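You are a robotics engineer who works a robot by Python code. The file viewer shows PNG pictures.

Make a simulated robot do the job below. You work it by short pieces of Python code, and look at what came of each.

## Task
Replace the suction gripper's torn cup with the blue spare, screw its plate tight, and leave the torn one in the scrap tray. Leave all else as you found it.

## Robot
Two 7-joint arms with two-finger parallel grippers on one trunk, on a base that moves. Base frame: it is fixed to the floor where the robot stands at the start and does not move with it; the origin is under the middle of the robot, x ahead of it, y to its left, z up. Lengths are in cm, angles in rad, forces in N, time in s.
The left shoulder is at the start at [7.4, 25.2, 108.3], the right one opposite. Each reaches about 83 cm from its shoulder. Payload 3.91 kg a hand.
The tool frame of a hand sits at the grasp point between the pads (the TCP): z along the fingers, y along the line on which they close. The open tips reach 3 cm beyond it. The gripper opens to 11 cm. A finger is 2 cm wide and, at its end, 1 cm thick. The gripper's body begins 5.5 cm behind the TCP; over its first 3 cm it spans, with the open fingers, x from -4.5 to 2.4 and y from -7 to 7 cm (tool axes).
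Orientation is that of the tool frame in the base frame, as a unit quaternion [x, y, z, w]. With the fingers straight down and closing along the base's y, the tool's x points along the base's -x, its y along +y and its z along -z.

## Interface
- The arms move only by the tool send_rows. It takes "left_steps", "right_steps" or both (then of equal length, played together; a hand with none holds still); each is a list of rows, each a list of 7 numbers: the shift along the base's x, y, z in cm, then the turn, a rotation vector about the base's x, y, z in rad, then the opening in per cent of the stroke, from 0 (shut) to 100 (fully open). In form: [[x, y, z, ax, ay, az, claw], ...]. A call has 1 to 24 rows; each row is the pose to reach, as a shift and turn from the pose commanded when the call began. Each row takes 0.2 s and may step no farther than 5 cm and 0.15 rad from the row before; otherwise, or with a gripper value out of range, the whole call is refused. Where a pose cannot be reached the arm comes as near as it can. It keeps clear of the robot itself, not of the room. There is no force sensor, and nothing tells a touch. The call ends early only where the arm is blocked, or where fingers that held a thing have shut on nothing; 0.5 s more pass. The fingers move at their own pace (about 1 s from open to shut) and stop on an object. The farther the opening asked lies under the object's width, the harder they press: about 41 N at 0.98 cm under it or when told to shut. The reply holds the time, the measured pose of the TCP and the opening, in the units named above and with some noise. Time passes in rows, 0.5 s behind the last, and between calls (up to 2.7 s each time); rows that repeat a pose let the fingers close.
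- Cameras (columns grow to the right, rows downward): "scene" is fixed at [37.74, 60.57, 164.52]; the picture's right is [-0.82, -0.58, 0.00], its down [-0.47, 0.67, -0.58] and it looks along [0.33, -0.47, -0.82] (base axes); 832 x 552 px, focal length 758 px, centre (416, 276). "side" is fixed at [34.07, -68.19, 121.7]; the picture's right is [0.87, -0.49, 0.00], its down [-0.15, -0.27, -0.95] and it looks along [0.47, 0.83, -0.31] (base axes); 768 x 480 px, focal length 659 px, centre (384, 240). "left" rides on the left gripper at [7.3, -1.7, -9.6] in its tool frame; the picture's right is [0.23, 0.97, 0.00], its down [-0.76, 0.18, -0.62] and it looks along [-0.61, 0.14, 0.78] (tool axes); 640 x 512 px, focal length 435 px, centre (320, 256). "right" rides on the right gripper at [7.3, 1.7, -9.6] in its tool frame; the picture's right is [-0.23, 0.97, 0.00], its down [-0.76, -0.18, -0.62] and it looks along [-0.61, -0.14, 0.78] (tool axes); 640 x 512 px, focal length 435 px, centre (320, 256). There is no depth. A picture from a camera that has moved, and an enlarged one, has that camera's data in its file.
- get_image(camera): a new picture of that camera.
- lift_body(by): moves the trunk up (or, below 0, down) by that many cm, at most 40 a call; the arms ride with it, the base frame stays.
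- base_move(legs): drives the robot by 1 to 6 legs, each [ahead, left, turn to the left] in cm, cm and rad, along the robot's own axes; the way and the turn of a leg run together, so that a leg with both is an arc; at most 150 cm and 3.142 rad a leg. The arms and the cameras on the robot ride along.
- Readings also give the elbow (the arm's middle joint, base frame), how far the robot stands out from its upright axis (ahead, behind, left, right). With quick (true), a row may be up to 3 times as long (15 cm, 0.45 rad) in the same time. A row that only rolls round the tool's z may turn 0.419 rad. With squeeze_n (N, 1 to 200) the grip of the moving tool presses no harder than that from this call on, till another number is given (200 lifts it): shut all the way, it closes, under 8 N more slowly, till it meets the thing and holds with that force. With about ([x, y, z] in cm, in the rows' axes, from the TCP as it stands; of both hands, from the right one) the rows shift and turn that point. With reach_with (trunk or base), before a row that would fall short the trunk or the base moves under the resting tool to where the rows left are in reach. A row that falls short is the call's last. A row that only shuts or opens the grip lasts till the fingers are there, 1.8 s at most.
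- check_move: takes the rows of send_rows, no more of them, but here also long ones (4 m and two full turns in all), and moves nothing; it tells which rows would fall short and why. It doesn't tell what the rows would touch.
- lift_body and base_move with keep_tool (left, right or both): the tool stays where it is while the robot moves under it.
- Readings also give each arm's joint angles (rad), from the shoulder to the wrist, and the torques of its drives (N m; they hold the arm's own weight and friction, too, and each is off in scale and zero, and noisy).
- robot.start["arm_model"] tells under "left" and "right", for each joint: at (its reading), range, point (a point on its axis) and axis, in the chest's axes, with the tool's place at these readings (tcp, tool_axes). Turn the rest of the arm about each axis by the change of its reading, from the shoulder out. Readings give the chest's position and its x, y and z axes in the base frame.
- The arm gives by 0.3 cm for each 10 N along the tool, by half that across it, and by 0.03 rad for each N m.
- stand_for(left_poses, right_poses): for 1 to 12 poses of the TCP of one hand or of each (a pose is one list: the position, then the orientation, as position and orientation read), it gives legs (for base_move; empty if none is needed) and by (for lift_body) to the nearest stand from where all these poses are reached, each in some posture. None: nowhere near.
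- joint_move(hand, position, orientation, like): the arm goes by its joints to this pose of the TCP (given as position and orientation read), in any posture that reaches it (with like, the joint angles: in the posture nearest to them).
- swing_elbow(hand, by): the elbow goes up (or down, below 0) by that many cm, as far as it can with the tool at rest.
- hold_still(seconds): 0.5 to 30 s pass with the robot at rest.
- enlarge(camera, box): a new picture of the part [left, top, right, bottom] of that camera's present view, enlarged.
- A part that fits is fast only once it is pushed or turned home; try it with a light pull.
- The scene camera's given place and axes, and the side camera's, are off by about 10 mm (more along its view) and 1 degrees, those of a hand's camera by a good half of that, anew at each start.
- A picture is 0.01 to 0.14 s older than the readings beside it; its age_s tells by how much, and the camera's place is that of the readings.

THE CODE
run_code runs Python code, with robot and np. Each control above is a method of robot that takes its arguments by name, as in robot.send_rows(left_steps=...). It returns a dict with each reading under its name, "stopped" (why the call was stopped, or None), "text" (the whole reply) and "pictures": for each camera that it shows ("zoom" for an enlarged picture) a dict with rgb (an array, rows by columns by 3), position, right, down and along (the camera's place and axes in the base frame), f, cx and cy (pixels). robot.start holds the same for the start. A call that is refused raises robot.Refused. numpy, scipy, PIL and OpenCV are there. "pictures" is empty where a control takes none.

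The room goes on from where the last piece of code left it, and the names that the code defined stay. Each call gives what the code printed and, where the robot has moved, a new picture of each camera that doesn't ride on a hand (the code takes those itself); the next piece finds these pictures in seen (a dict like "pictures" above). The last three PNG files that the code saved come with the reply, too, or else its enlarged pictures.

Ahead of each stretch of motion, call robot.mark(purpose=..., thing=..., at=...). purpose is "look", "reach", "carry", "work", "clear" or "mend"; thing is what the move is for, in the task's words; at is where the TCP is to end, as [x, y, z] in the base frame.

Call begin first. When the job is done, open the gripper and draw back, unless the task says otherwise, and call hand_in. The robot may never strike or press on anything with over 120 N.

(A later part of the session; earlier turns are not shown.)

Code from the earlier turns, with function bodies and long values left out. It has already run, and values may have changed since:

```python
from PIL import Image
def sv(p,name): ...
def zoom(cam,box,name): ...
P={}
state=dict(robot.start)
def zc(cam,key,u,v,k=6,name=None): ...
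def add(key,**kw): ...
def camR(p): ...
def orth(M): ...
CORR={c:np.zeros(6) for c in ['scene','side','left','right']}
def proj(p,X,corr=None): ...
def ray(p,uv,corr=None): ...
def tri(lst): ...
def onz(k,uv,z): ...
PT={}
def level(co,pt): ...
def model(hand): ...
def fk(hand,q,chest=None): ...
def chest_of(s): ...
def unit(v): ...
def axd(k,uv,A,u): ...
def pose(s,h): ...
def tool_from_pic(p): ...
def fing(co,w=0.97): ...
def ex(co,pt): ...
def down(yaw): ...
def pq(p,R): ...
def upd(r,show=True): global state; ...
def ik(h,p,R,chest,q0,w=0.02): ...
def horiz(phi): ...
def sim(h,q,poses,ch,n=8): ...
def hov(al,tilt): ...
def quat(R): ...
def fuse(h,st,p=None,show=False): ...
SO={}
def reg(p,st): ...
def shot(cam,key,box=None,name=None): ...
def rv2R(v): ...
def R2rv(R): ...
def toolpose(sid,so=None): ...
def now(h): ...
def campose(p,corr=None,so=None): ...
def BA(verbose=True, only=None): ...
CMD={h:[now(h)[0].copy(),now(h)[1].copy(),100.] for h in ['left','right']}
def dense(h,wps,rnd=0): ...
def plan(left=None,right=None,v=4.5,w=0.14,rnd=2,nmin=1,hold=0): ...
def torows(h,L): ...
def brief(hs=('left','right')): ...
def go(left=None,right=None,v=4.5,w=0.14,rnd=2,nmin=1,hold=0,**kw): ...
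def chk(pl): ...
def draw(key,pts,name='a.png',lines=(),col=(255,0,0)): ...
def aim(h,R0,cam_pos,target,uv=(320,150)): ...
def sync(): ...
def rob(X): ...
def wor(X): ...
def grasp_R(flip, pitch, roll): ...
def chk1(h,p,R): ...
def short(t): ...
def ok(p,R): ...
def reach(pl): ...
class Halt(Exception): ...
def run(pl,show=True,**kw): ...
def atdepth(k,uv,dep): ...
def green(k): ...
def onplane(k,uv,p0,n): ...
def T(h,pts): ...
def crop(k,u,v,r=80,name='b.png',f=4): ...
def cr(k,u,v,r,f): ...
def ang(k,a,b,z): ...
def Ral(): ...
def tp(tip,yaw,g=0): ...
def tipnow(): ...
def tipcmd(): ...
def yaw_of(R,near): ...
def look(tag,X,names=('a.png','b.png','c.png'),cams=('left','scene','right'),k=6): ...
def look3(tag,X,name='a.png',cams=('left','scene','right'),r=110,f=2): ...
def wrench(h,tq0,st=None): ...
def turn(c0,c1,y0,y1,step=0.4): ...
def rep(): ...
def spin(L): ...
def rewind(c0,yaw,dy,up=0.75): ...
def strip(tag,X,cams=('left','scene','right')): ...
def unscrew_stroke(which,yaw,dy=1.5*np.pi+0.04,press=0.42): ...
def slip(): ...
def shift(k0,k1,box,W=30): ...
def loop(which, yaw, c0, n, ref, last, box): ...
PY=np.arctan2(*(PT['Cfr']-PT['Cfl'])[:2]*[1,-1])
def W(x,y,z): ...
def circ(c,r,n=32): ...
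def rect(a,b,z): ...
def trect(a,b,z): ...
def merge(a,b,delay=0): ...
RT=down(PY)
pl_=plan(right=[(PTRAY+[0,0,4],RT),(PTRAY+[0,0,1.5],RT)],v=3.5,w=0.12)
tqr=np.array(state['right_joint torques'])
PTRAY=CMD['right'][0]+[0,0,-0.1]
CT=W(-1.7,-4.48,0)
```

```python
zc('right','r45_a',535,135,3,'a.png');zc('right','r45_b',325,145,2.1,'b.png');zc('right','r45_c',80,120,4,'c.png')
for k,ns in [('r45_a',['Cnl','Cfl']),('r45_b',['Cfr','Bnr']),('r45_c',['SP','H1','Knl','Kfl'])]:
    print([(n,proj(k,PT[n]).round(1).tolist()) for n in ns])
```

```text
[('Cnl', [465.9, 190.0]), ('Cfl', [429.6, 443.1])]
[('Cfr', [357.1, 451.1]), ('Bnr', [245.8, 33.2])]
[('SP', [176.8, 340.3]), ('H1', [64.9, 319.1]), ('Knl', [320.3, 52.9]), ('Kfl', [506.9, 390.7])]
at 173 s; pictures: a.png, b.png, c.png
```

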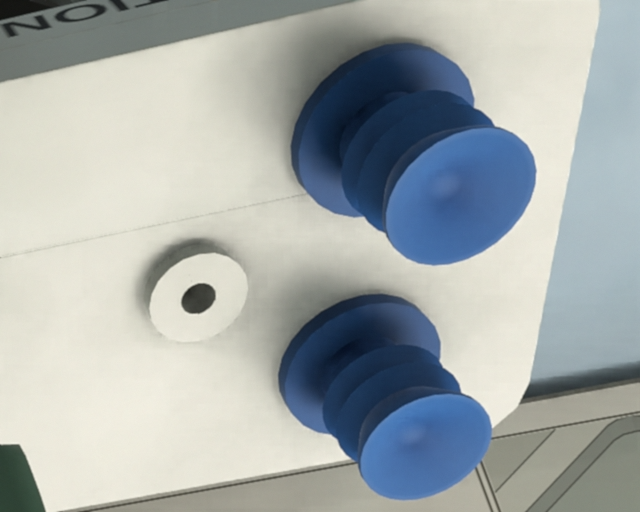

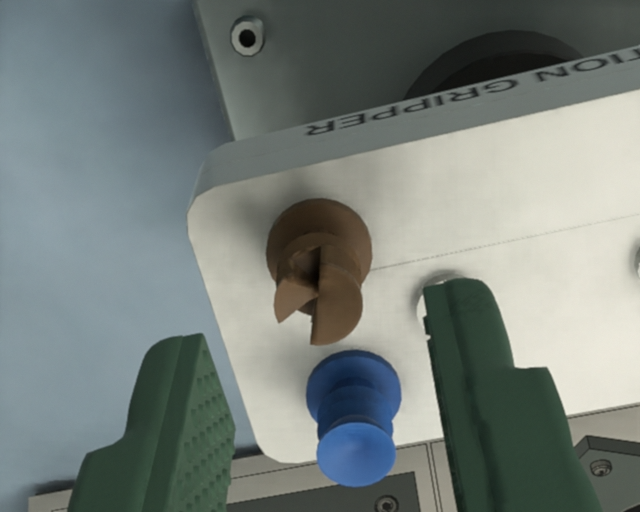

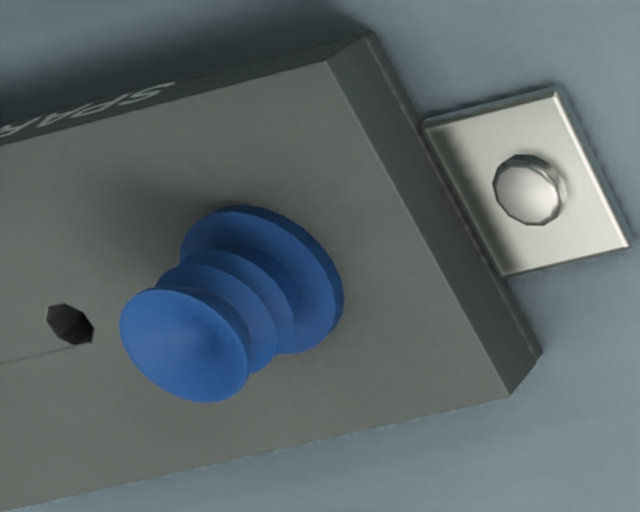

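```python
add('r45_a',Cnl=(460.5,196.5),Cfl=(425.5,447),BOl=(198,298.5)); add('r45_b',Cfr=(356.5,455),Bnr=(247,38.5))
add('r45_c',SP=(184.5,346),H1=(70.5,324.5),Knl=(326,61),Kfl=(510,395)); add('s43',BOl=(349.5,361.5),BOr=(477,196.5)); add('d41',BOl=(338,288.5))
BA(False,['Sl','Sr','Cnl','Cfl','Cfr','BOl','SP','H1']); print(CORR['right'],SO[P['r45']['sid']])
C=(PT['Sl']+PT['Sr'])/2
CT=PT['Cnl']+PT['Cfr']-PT['Cfl']; print(CT)
e=now('right')[0]-CMD['right'][0]; print(e)
EB=np.array([0.13,0.02,0.03])
go(right=[(CT+[0,0,1.35]-(e+EB)/2,down(PY)@rv2R([-0.003,0,0]),27)],v=1.5); print(now('right')[0]-CT)
go(right=[(None,None,0)],squeeze_n=15)
shot('right','r46',None,'a.png'); zc('side','d46',263,240,6,'b.png');
```

```text
BOl [66.715 27.932 88.717] [0.03 0.03 0.05]
Cfl [68.253 30.303 90.789] [0.03 0.03 0.04]
Cfr [68.755 21.365 90.796] [0.02 0.03 0.04]
Cnl [64.867 30.115 90.789] [0.03 0.03 0.04]
H1 [65.138  2.868 81.468] [0.03 0.04 0.06]
SP [64.946  6.155 83.878] [0.03 0.04 0.06]
Sl [66.719 27.907 89.458] [0.03 0.03 0.05]
Sr [66.941 23.534 89.464] [0.03 0.03 0.05]
rms 0.43 big []
[ 0.001 -0.007 -0.007 -0.12   0.116 -0.478] [-0.     0.    -0.    -0.078  0.011  0.017]
[65.369 21.177 90.795]
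[0.177 0.102 0.2  ]
right t=173.6 [65.25 21.2  92.11] err [0.04 0.08 0.08] [-0.6  3.   0. ] w 3.13 q [ 1.66  0.04 -1.57  1.65 -1.82  1.58 -1.58] tq [15.56, -3.91, 6.2, 2.38, -0.09, 0.02, 0.21]
[-0.118  0.023  1.317]
right t=175.5 [65.28 21.21 92.12] err [0.06 0.09 0.09] [-0.8  3.6  0.2] w 1.49 q [ 1.66  0.04 -1.57  1.65 -1.82  1.58 -1.58] tq [15.42, -3.7, 6.08, 2.23, -0.06, 0.07, 0.21]
at 176 s; pictures: scene, side, a.png, b.png
```

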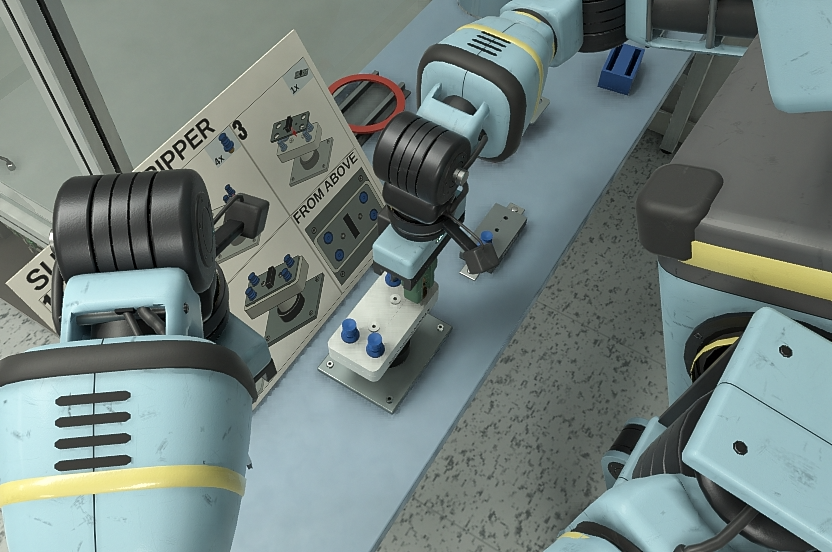

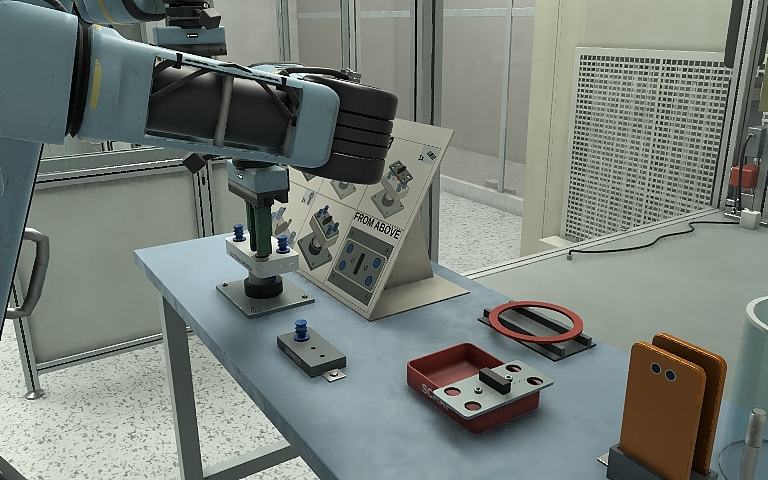

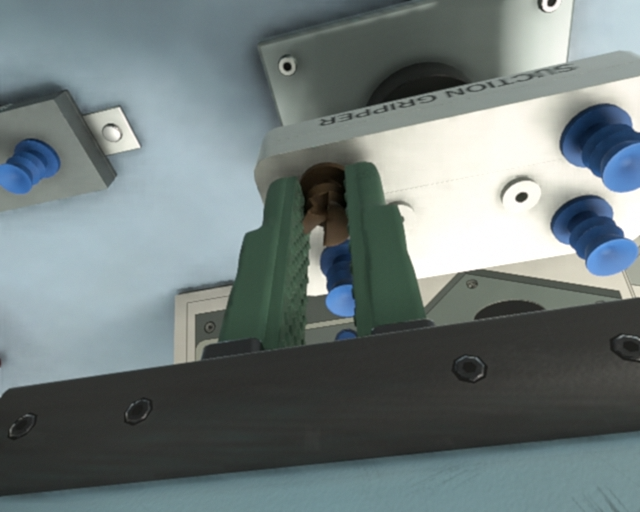

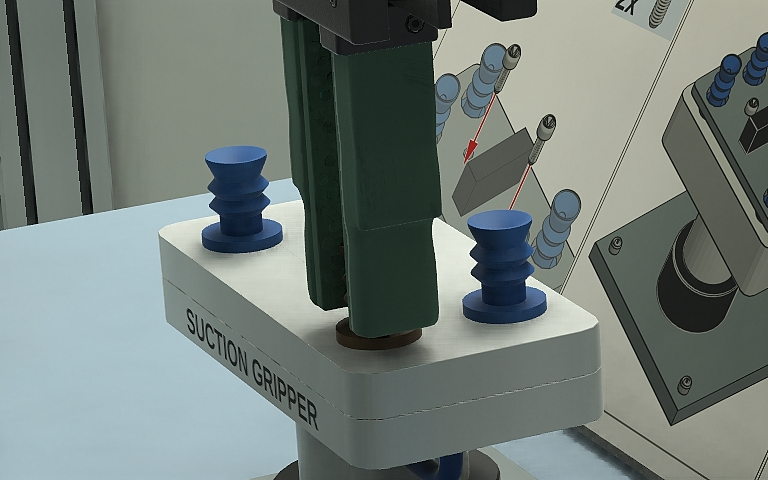

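```python
PC=CMD['right'][0].copy(); RC=CMD['right'][1].copy(); PCm=now('right')[0].copy(); tqc=np.array(state['right_joint torques'])
zc('right','r46_z',325,185,6)
robot.mark(purpose='carry',thing='torn cup',at=[76.9,-11.9,85])
go(right=[(PC+[0,0,1.0],),(PC+[0,0,3.0],)],v=0.7,rnd=0); print(wrench('right',tqc))
shot('right','r47',None,'a.png'); zc('side','d47',263,240,6,'b.png'); zc('scene','s47',405,295,6,'c.png');
```

```text
right t=177.0 [65.2  21.09 95.07] err [-0.02 -0.02  0.04] [-0.7  3.3 -1.4] w 1.49 q [ 1.71  0.04 -1.53  1.67 -1.77  1.62 -1.56] tq [15.7, -3.59, 6.37, 1.64, 0.01, 0.15, 0.18]
(0.6, -0.03)
at 177 s; pictures: scene, side, a.png, b.png, c.png
```

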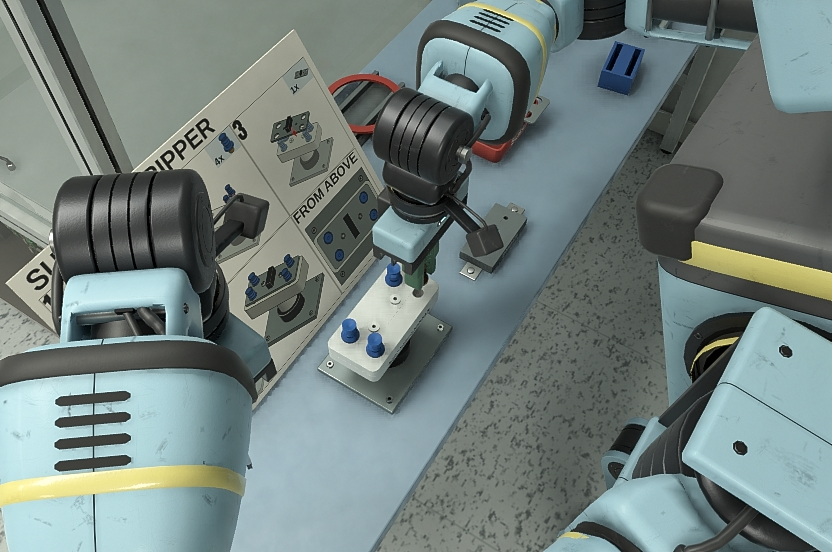

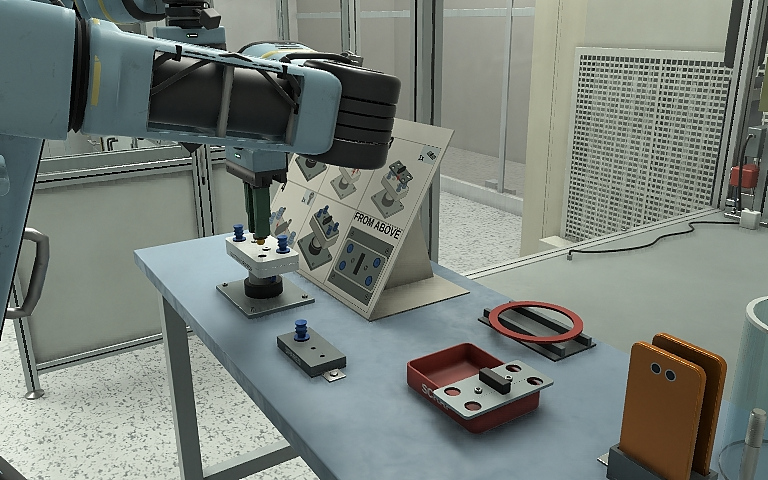

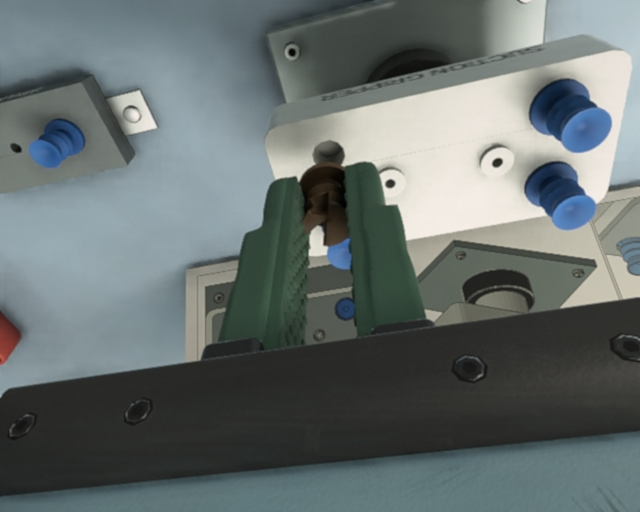

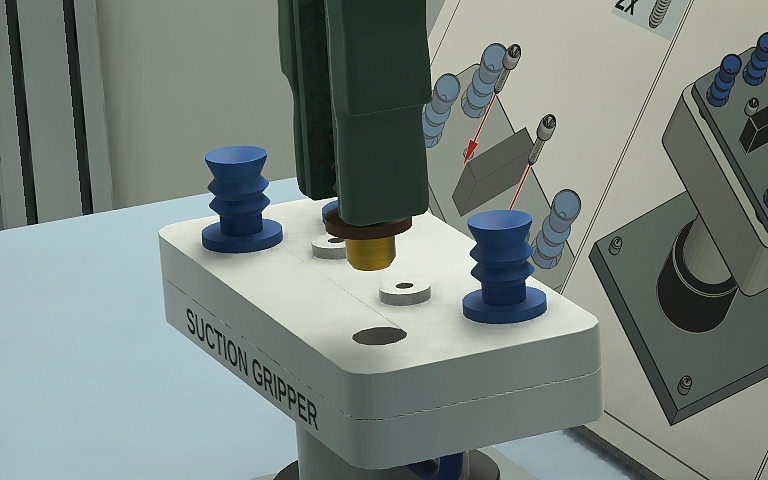

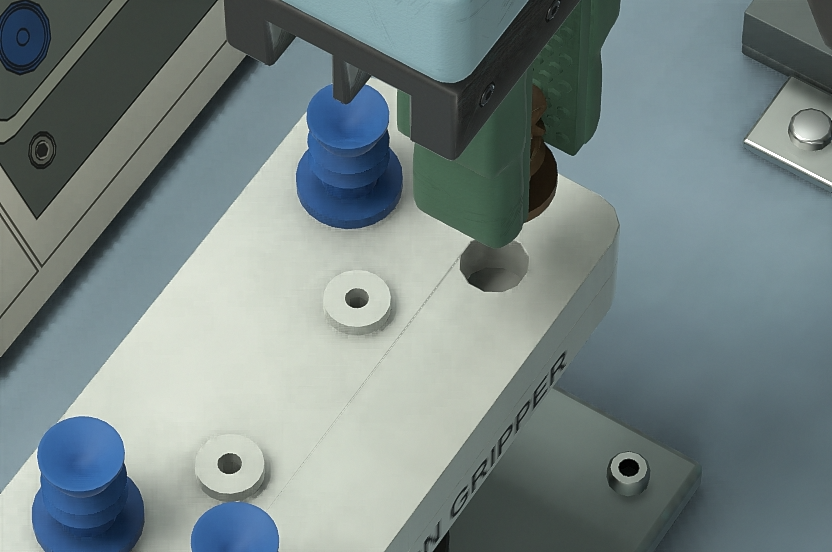

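```python
add('s47',SK=(494.5,264.5)); add('d47',SK=(379.5,336),BOr=(404.5,286))
zc('right','r47_z',350,170,4,'c.png')
PD=np.array([76.9,-11.8,85.1])
go(right=[(PC+[0,-4,3.5],),(PD+[0,0,6],),(PD,)],rnd=2.5)
shot('right','r48',None,'a.png'); zc('scene','s48',485,120,6,'b.png');
```

```text
right t=179.5 [ 76.9  -11.73  85.2 ] err [0.   0.07 0.1 ] [-0.8  5.3  0.5] w 1.49 q [ 1.56  0.79 -1.54  1.64 -1.83  1.37 -2.31] tq [15.52, 0.55, 5.95, 2.26, -0.13, 0.05, 0.26]
at 179 s; pictures: scene, side, c.png, a.png, b.png
```

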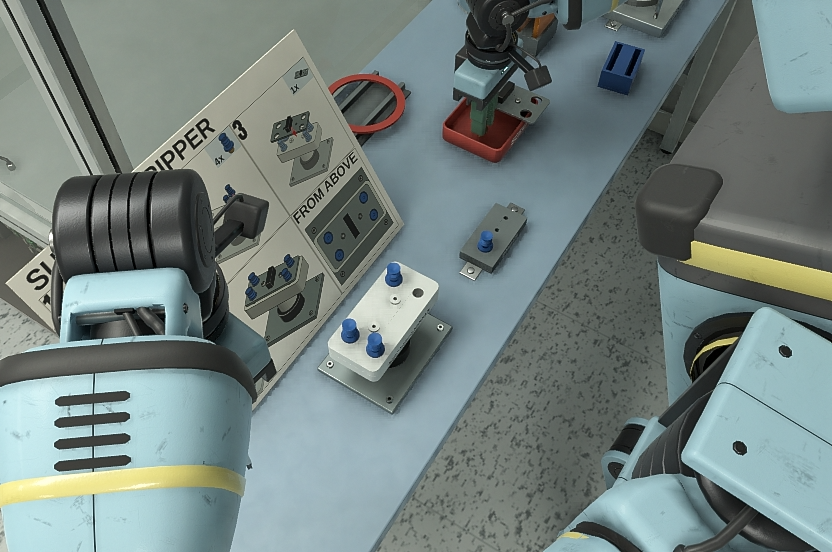

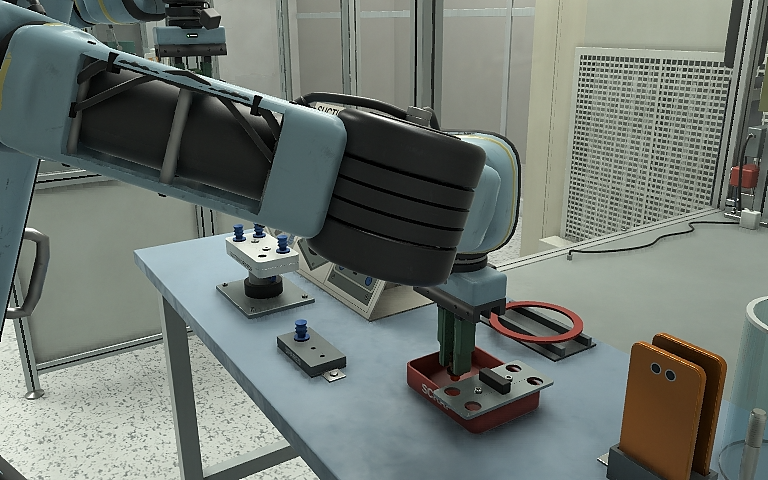

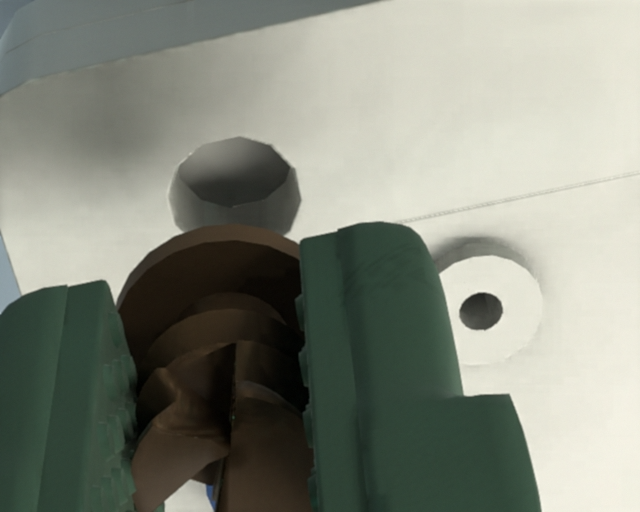

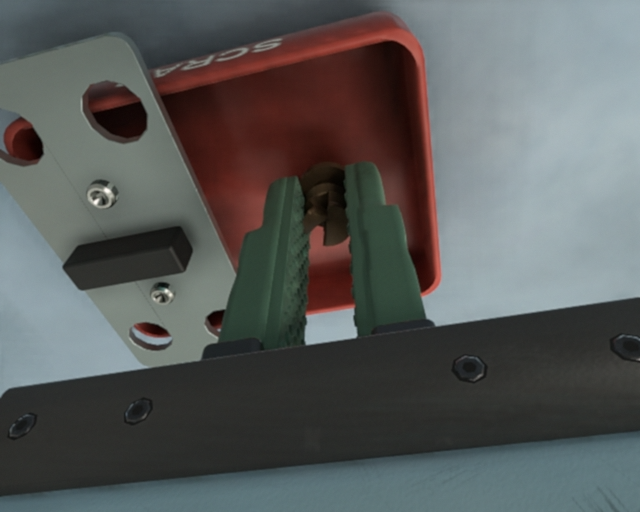

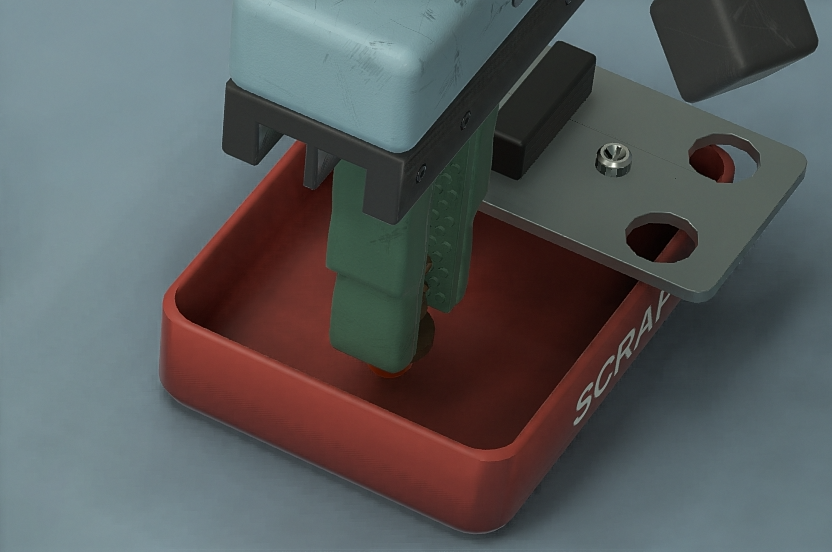

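```python
add('r47_z',SK=(235,194),BOr=(481,311.5))
robot.mark(purpose='clear',thing='torn cup',at=[float(x) for x in PD+[0,0,5]])
PD=PD+[0,0,-0.25]
run({'right':[(PD,RC,0),(PD,RC,27)]})
shot('right','r49',None,'a.png')
SPp=PT['SP'].copy()
robot.mark(purpose='reach',thing='blue spare cup',at=[float(x) for x in SPp+[0,0,1.33]])
go(right=[(PD+[0,0,4.5],RC,27),(SPp+[0,0,5.5]-[0.05,0.05,0],RC,29),(SPp+[0,0,3.8]-[0.05,0.05,0],RC,29)],rnd=1.5)
shot('right','r50',None,'b.png'); zc('right','r50_z',300,170,3,'c.png')
print([(n,proj('r50_z',PT[n]).round(1).tolist()) for n in ['SP','H1']])
```

```text
right t=180.1 [ 77.11 -11.8   84.96] err [ 0.21 -0.    0.11] [-0.1  4.9 -0.9] w 3.0 q [ 1.56  0.79 -1.54  1.64 -1.83  1.37 -2.32] tq [15.67, 0.63, 5.89, 2.32, -0.08, 0.11, 0.23]
right t=182.2 [65.06  6.02 87.71] err [ 0.16 -0.08  0.03] [-2.1 -1.6 -0.4] w 3.27 q [ 1.57  0.49 -1.59  1.98 -1.93  1.52 -1.68] tq [14.13, -1.17, 5.75, 3.01, 0.0, 0.02, 0.16]
[('SP', [410.3, 286.0]), ('H1', [174.7, 248.4])]
at 182 s; pictures: scene, side, a.png, b.png, c.png
```

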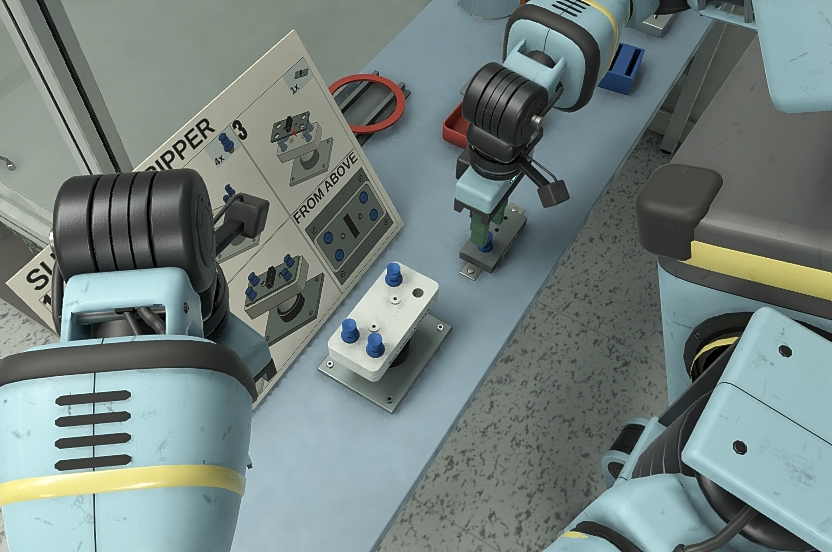

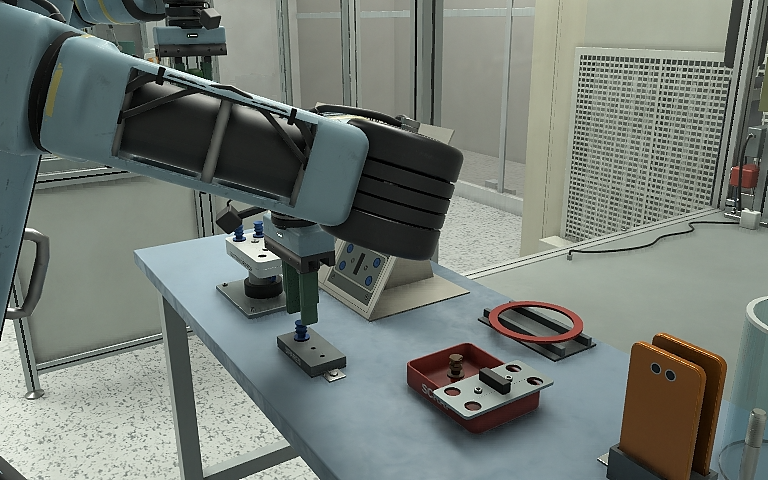

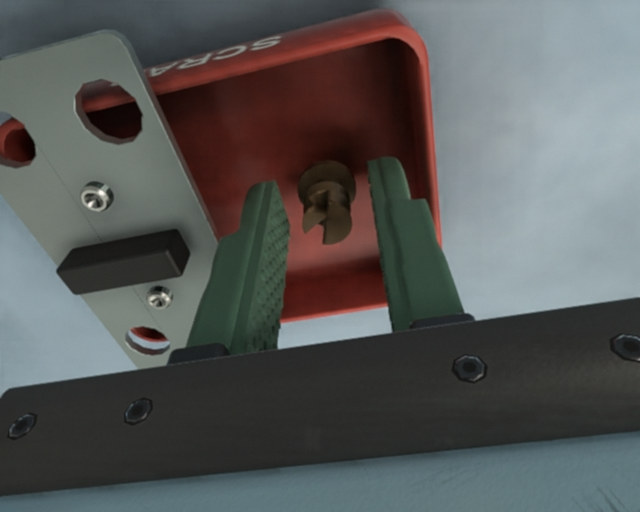

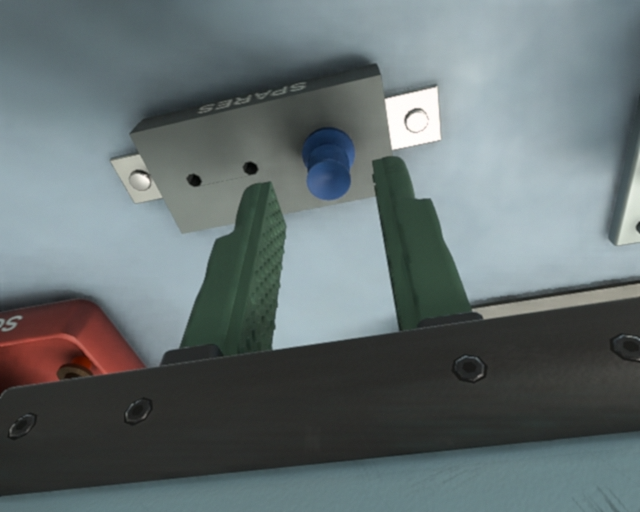

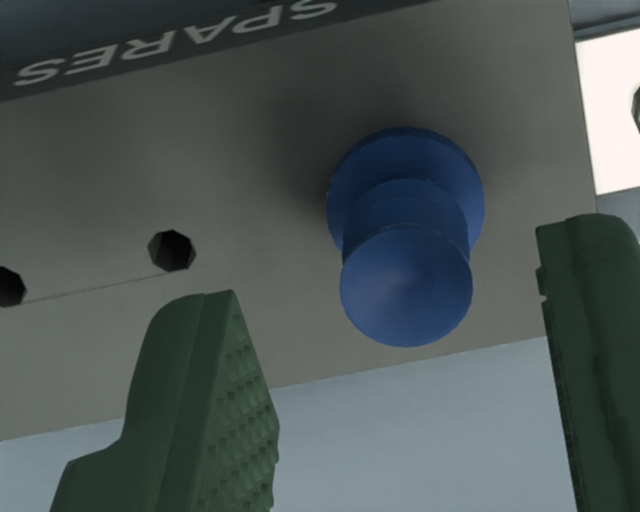

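```python
add('r50_z',SP=(406.5,286.5),H1=(172,250.5))
go(right=[(SPp+[0,0,1.3]-[0.11,-0.03,0.03],RC,26)],v=1.5); print(now('right')[0]-SPp)
go(right=[(None,None,0)],squeeze_n=20)
shot('right','r51',None,'a.png'); zc('right','r51_z',325,200,5)
robot.mark(purpose='carry',thing='blue spare cup',at=[float(x) for x in PCm])
p=CMD['right'][0].copy()
if 1.3<state['right_gripper_width']<1.8:
    go(right=[(p+[0,0,2.0],)],v=0.7)
    shot('right','r52',None,'b.png');zc('right','r52_z',325,200,5); print(shift('r51_z','r52_z',(240,250,410,480))); zc('side','d52',301,320,6,'c.png')
BA(False,['SK','BOl','BOr','Sl','Sr','SP'])
```

```text
right t=183.2 [64.91  6.13 85.09] err [ 0.07 -0.05 -0.06] [-2.5  0.6 -1.1] w 2.91 q [ 1.52  0.48 -1.62  1.95 -1.98  1.49 -1.69] tq [14.37, -2.01, 5.52, 3.35, -0.11, 0.02, 0.21]
[-0.037 -0.024  1.211]
right t=184.2 [64.94  6.14 85.11] err [ 0.1  -0.05 -0.04] [-2.5 -0.2 -1. ] w 1.48 q [ 1.53  0.48 -1.62  1.95 -1.98  1.49 -1.69] tq [14.18, -2.0, 5.59, 3.27, -0.06, 0.1, 0.22]
right t=185.6 [65.    6.13 87.23] err [ 0.16 -0.05  0.08] [-3.4 -0.6 -1.4] w 1.48 q [ 1.56  0.48 -1.6   1.98 -1.94  1.52 -1.67] tq [14.73, -1.25, 5.76, 3.15, -0.02, 0.19, 0.24]
(0.24, -0.35, 0.98)
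BOl [66.725 27.923 88.723] [0.03 0.03 0.05]
BOr [66.958 23.542 88.722] [0.03 0.03 0.04]
SK [65.374 21.165 88.374] [0.03 0.03 0.05]
SP [64.953  6.137 83.877] [0.03 0.03 0.05]
Sl [66.729 27.898 89.466] [0.03 0.02 0.04]
Sr [66.951 23.526 89.473] [0.02 0.02 0.04]
rms 0.43 big []
at 186 s; pictures: scene, side, a.png, b.png, c.png
```

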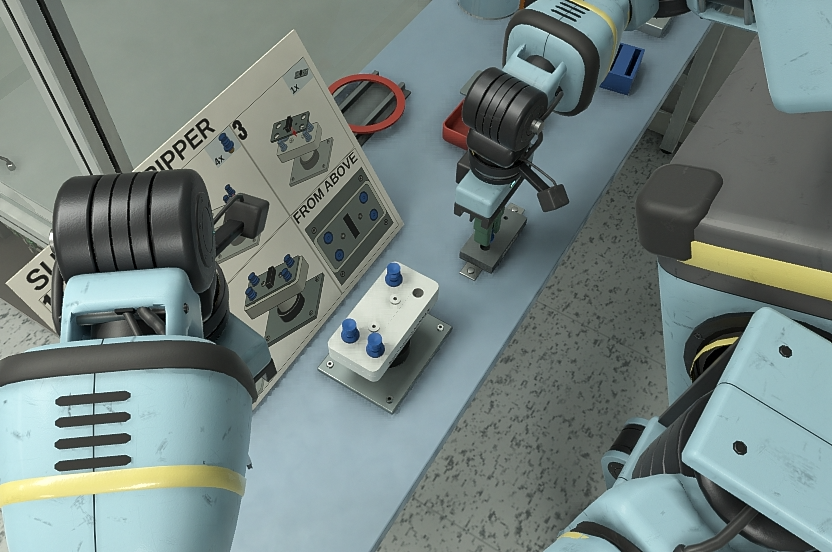

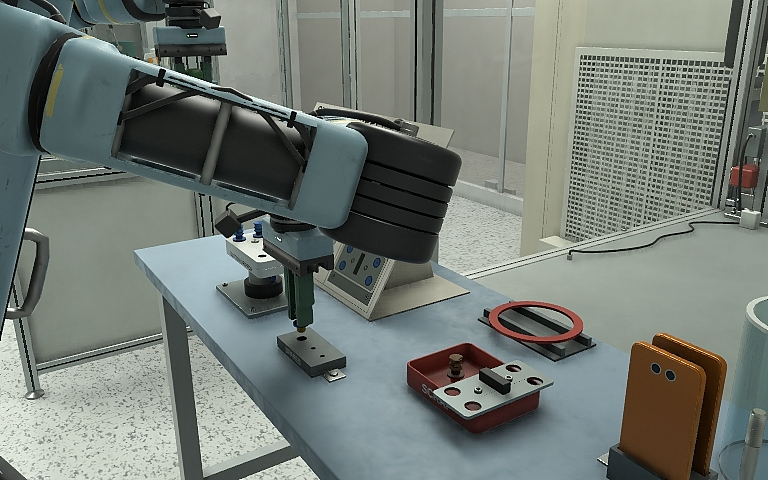

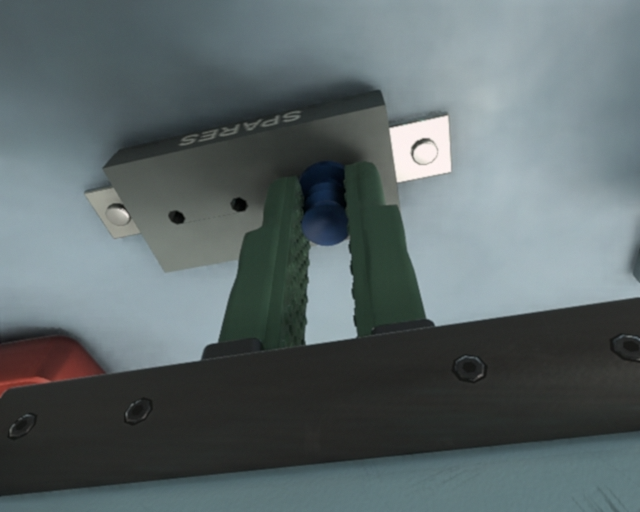

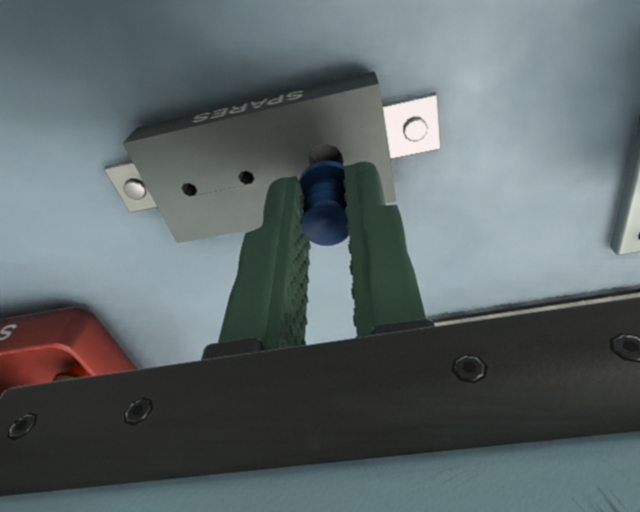

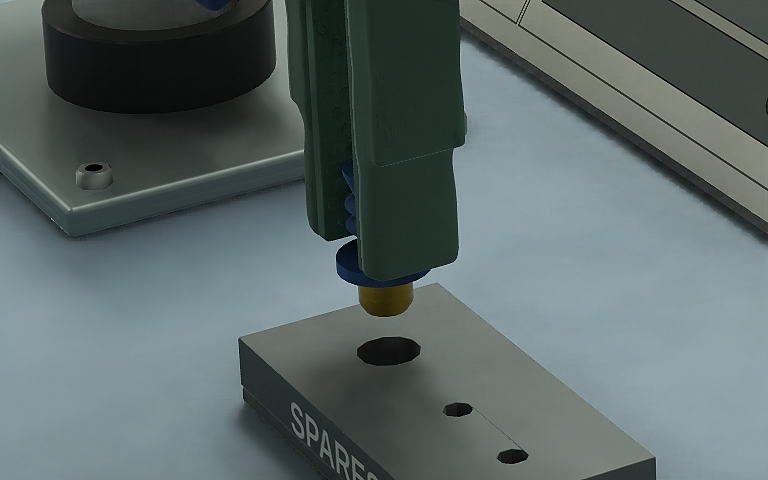

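```python
SK=PT['SK'].copy(); PS=np.array([SK[0]-0.1,SK[1]-0.03,92.0])
p=CMD['right'][0].copy()
go(right=[([p[0],p[1]+5,95],),(PS+[0,0,3.2],),(PS+[0,0,1.4],)],v=3,rnd=1.2)
print(now('right')[0]-SK)
look('53',SK+[0,0,0.5],cams=('right','side','scene'));
```

```text
right t=187.7 [65.33 21.07 93.29] err [ 0.05 -0.06 -0.11] [-2.8 -0.5 -0.6] w 1.48 q [ 1.66  0.04 -1.53  1.66 -1.82  1.62 -1.58] tq [15.0, -3.3, 6.01, 2.55, -0.09, 0.03, 0.25]
[-0.047 -0.09   4.912]
at 188 s; pictures: scene, side, a.png, b.png, c.png
```

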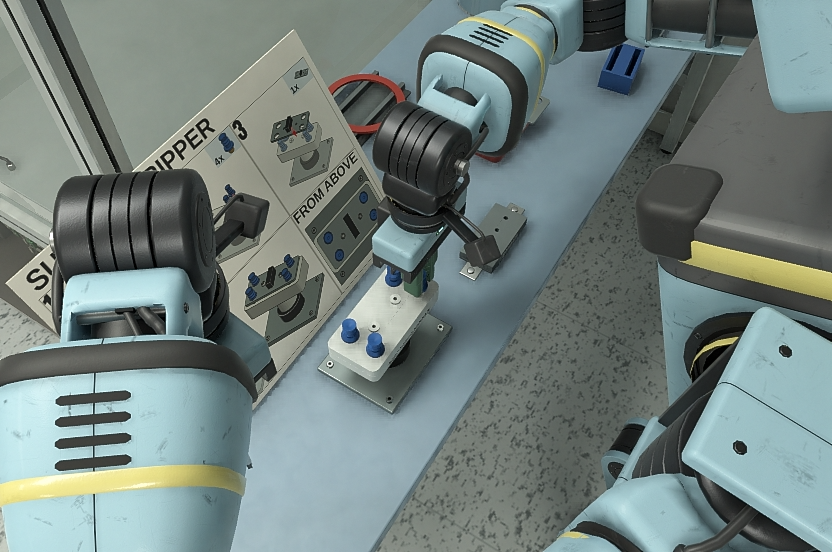

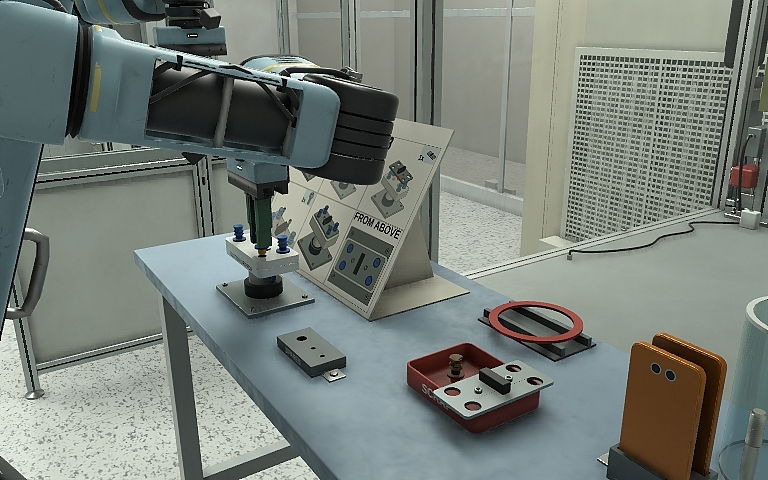

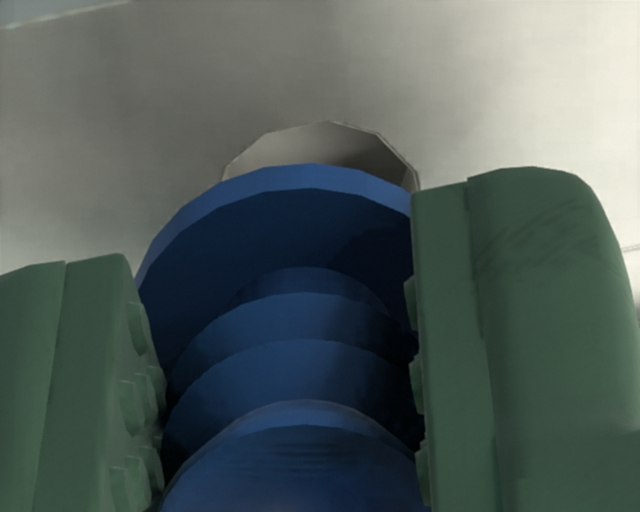

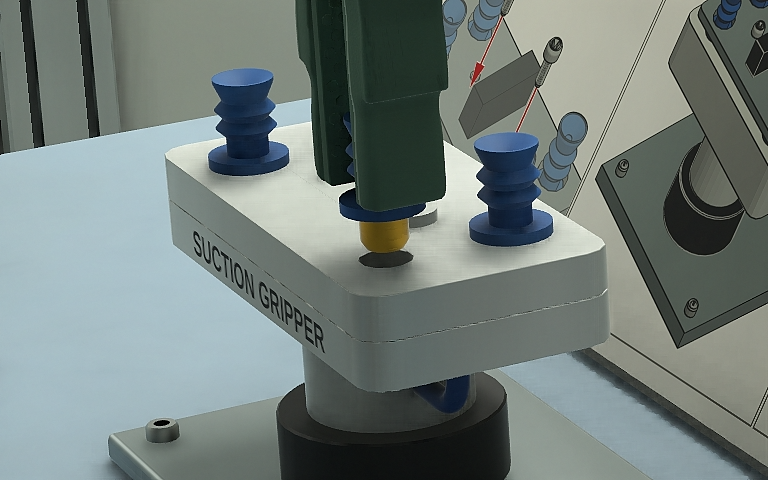

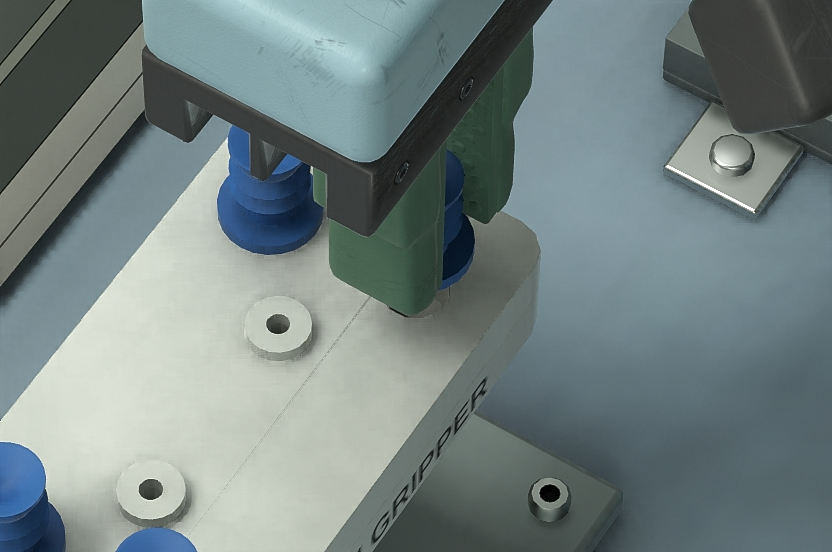

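```python
tqc=np.array(state['right_joint torques']); p=CMD['right'][0]+[0.04,0.08,0]
robot.mark(purpose='work',thing='blue spare cup',at=[float(x) for x in p-[0,0,1.3]])
go(right=[(p-[0,0,0.1],),(p-[0,0,1.55],)],v=0.4,rnd=0); print(now('right')[0]-SK,wrench('right',tqc))
look('54',SK+[0,0,0.5],cams=('right','side'));zc('right','r54_z',325,200,5); print(shift('r51_z','r54_z',(240,250,410,480)))
```

```text
right t=189.0 [65.37 21.2  92.  ] err [ 0.05 -0.01  0.15] [-3.2 -0.9 -0.9] w 1.48 q [ 1.65  0.03 -1.55  1.64 -1.84  1.6  -1.58] tq [13.7, -4.13, 4.82, 1.66, -0.25, -0.19, 0.16]
[-0.007  0.037  3.623] (-3.5, -0.09)
(-0.91, -1.17, 0.92)
at 189 s; pictures: scene, side, a.png, b.png
```

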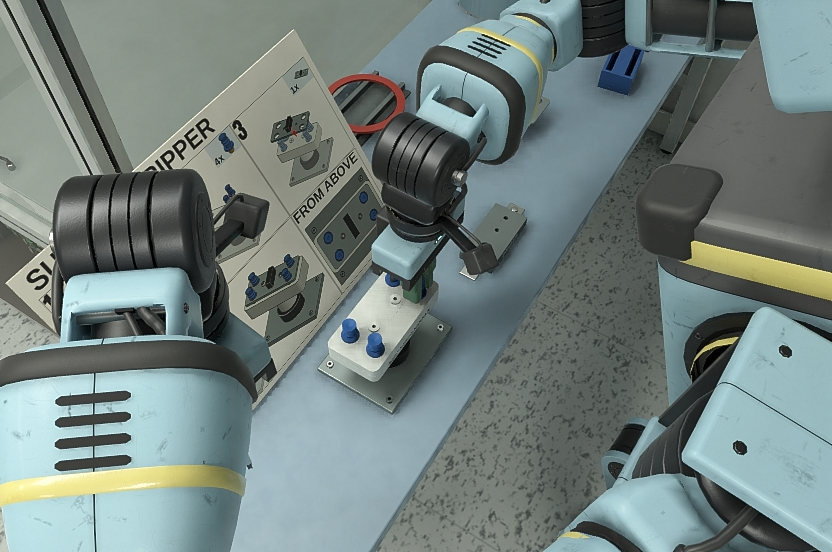

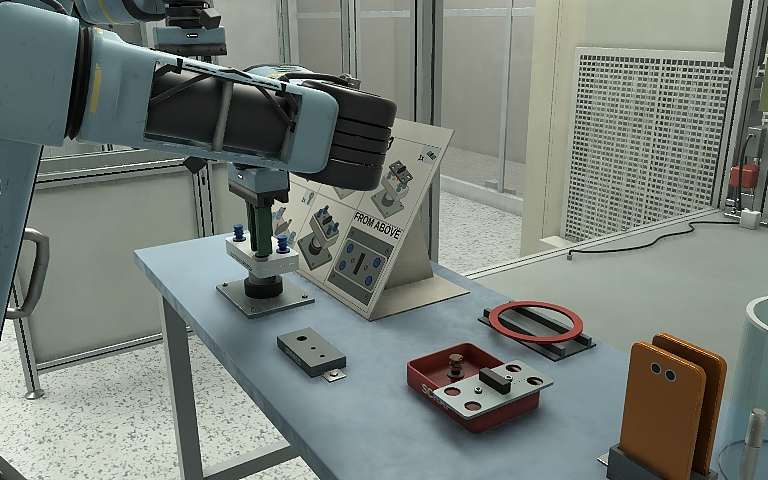

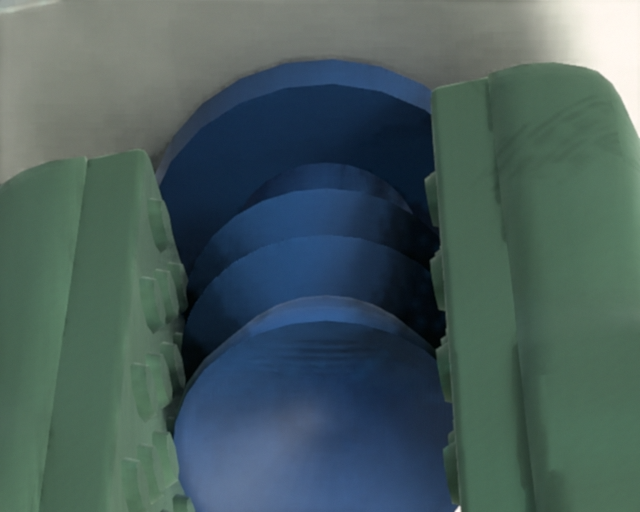

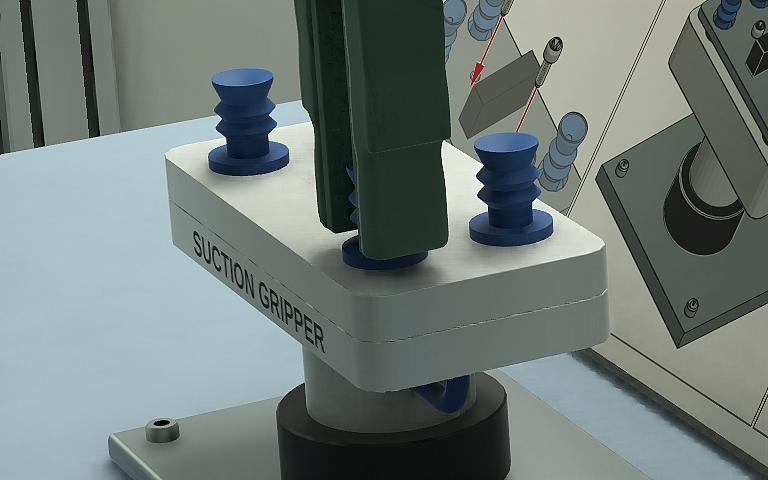

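```python
p=CMD['right'][0].copy()
go(right=[(p-[0,0,0.25],)],v=0.4,rnd=0); print(now('right')[0]-SK,wrench('right',tqc))
look('55',SK+[0,0,0.5],cams=('side',),names=('a.png',)); print(shift('d54','d55',(340,235,430,275)))
go(right=[(p+[0,0,0.3],)],v=0.4,rnd=0); print(now('right')[0]-SK,wrench('right',tqc))
look('56',SK+[0,0,0.5],cams=('side',),names=('b.png',)); print(shift('d54','d56',(340,235,430,275)))
zc('right','r56_z',325,200,5); print(shift('r54_z','r56_z',(240,250,410,480)))
```

```text
right t=189.7 [65.38 21.2  92.  ] err [ 0.06 -0.02  0.4 ] [-3.5 -1.9 -1.6] w 1.48 q [ 1.65  0.03 -1.55  1.64 -1.84  1.6  -1.58] tq [11.96, -3.8, 3.17, 1.13, -0.26, -0.35, 0.16]
[0.002 0.035 3.628] (-8.6, -0.09)
(0.19, 1.97, 0.96)
right t=190.8 [65.41 21.24 92.14] err [ 0.1   0.03 -0.01] [-3.7 -0.6 -1.1] w 1.48 q [ 1.65  0.04 -1.55  1.64 -1.84  1.6  -1.58] tq [15.71, -3.38, 6.3, 2.58, 0.01, 0.04, 0.23]
[0.041 0.077 3.763] (1.5, -0.02)
(-0.3, -1.46, 0.95)
(0.04, -0.03, 1.0)
at 191 s; pictures: scene, side, a.png, b.png
```

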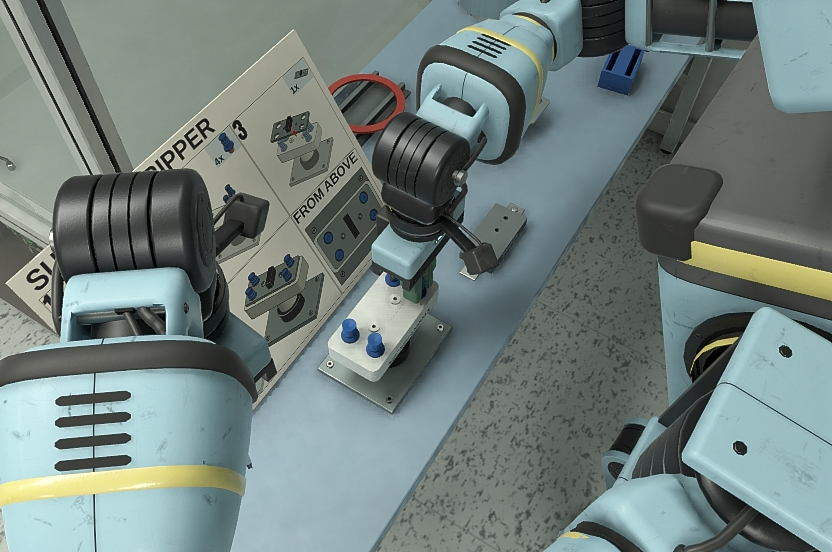

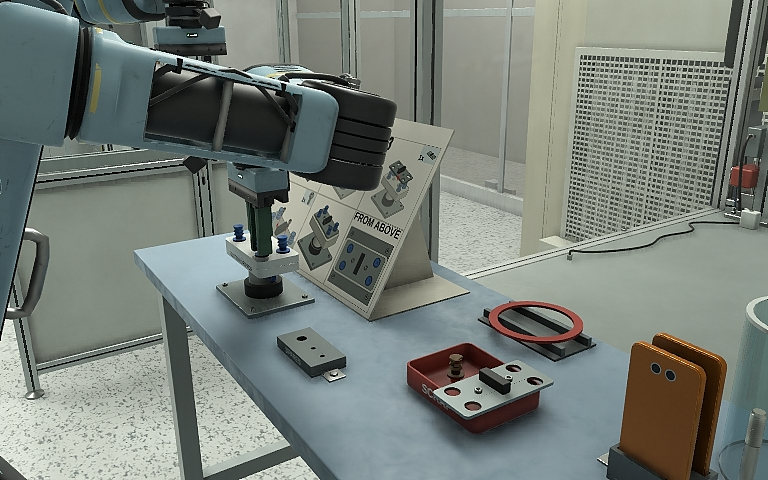

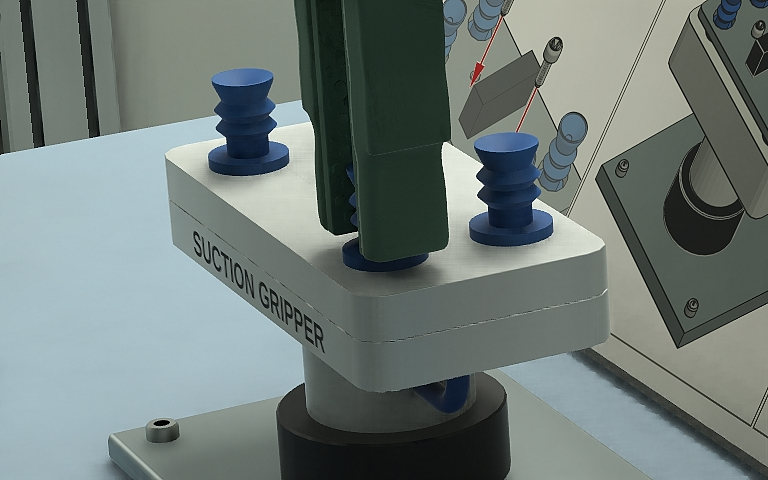

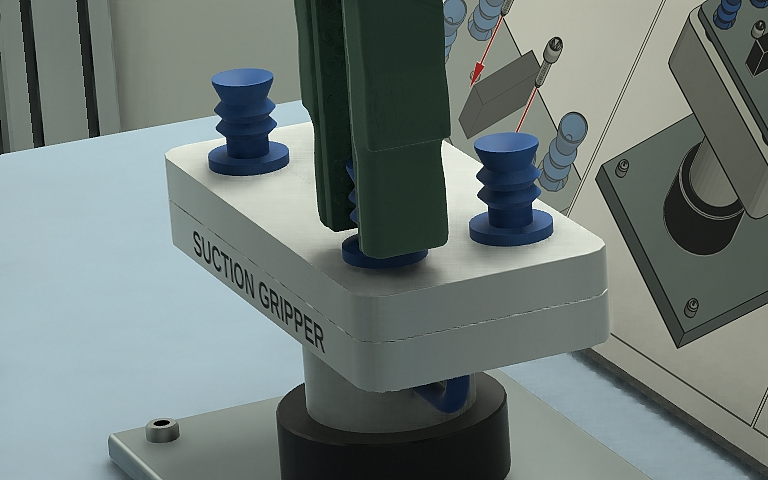

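```python
go(right=[(p+[0,0,0.45],)],v=0.4,rnd=0); print(now('right')[0]-SK,wrench('right',tqc))
look('57',SK+[0,0,0.5],cams=('side',),names=(None,)); print(shift('d54','d57',(340,235,430,275)))
Image.fromarray(np.hstack([crop(k,*proj(k,SK),55,None,3) for k in ['d46','d55','d56','d57']])).save('a.png')
```

```text
right t=191.2 [65.34 21.16 92.29] err [ 0.03 -0.05 -0.01] [-4.6 -0.5 -1.8] w 1.48 q [ 1.65  0.04 -1.55  1.64 -1.84  1.61 -1.58] tq [15.64, -3.55, 6.28, 2.33, -0.03, 0.09, 0.21]
[-0.034  0.     3.913] (1.3, -0.04)
(0.04, -5.93, 0.95)
at 191 s; pictures: scene, side, a.png
```

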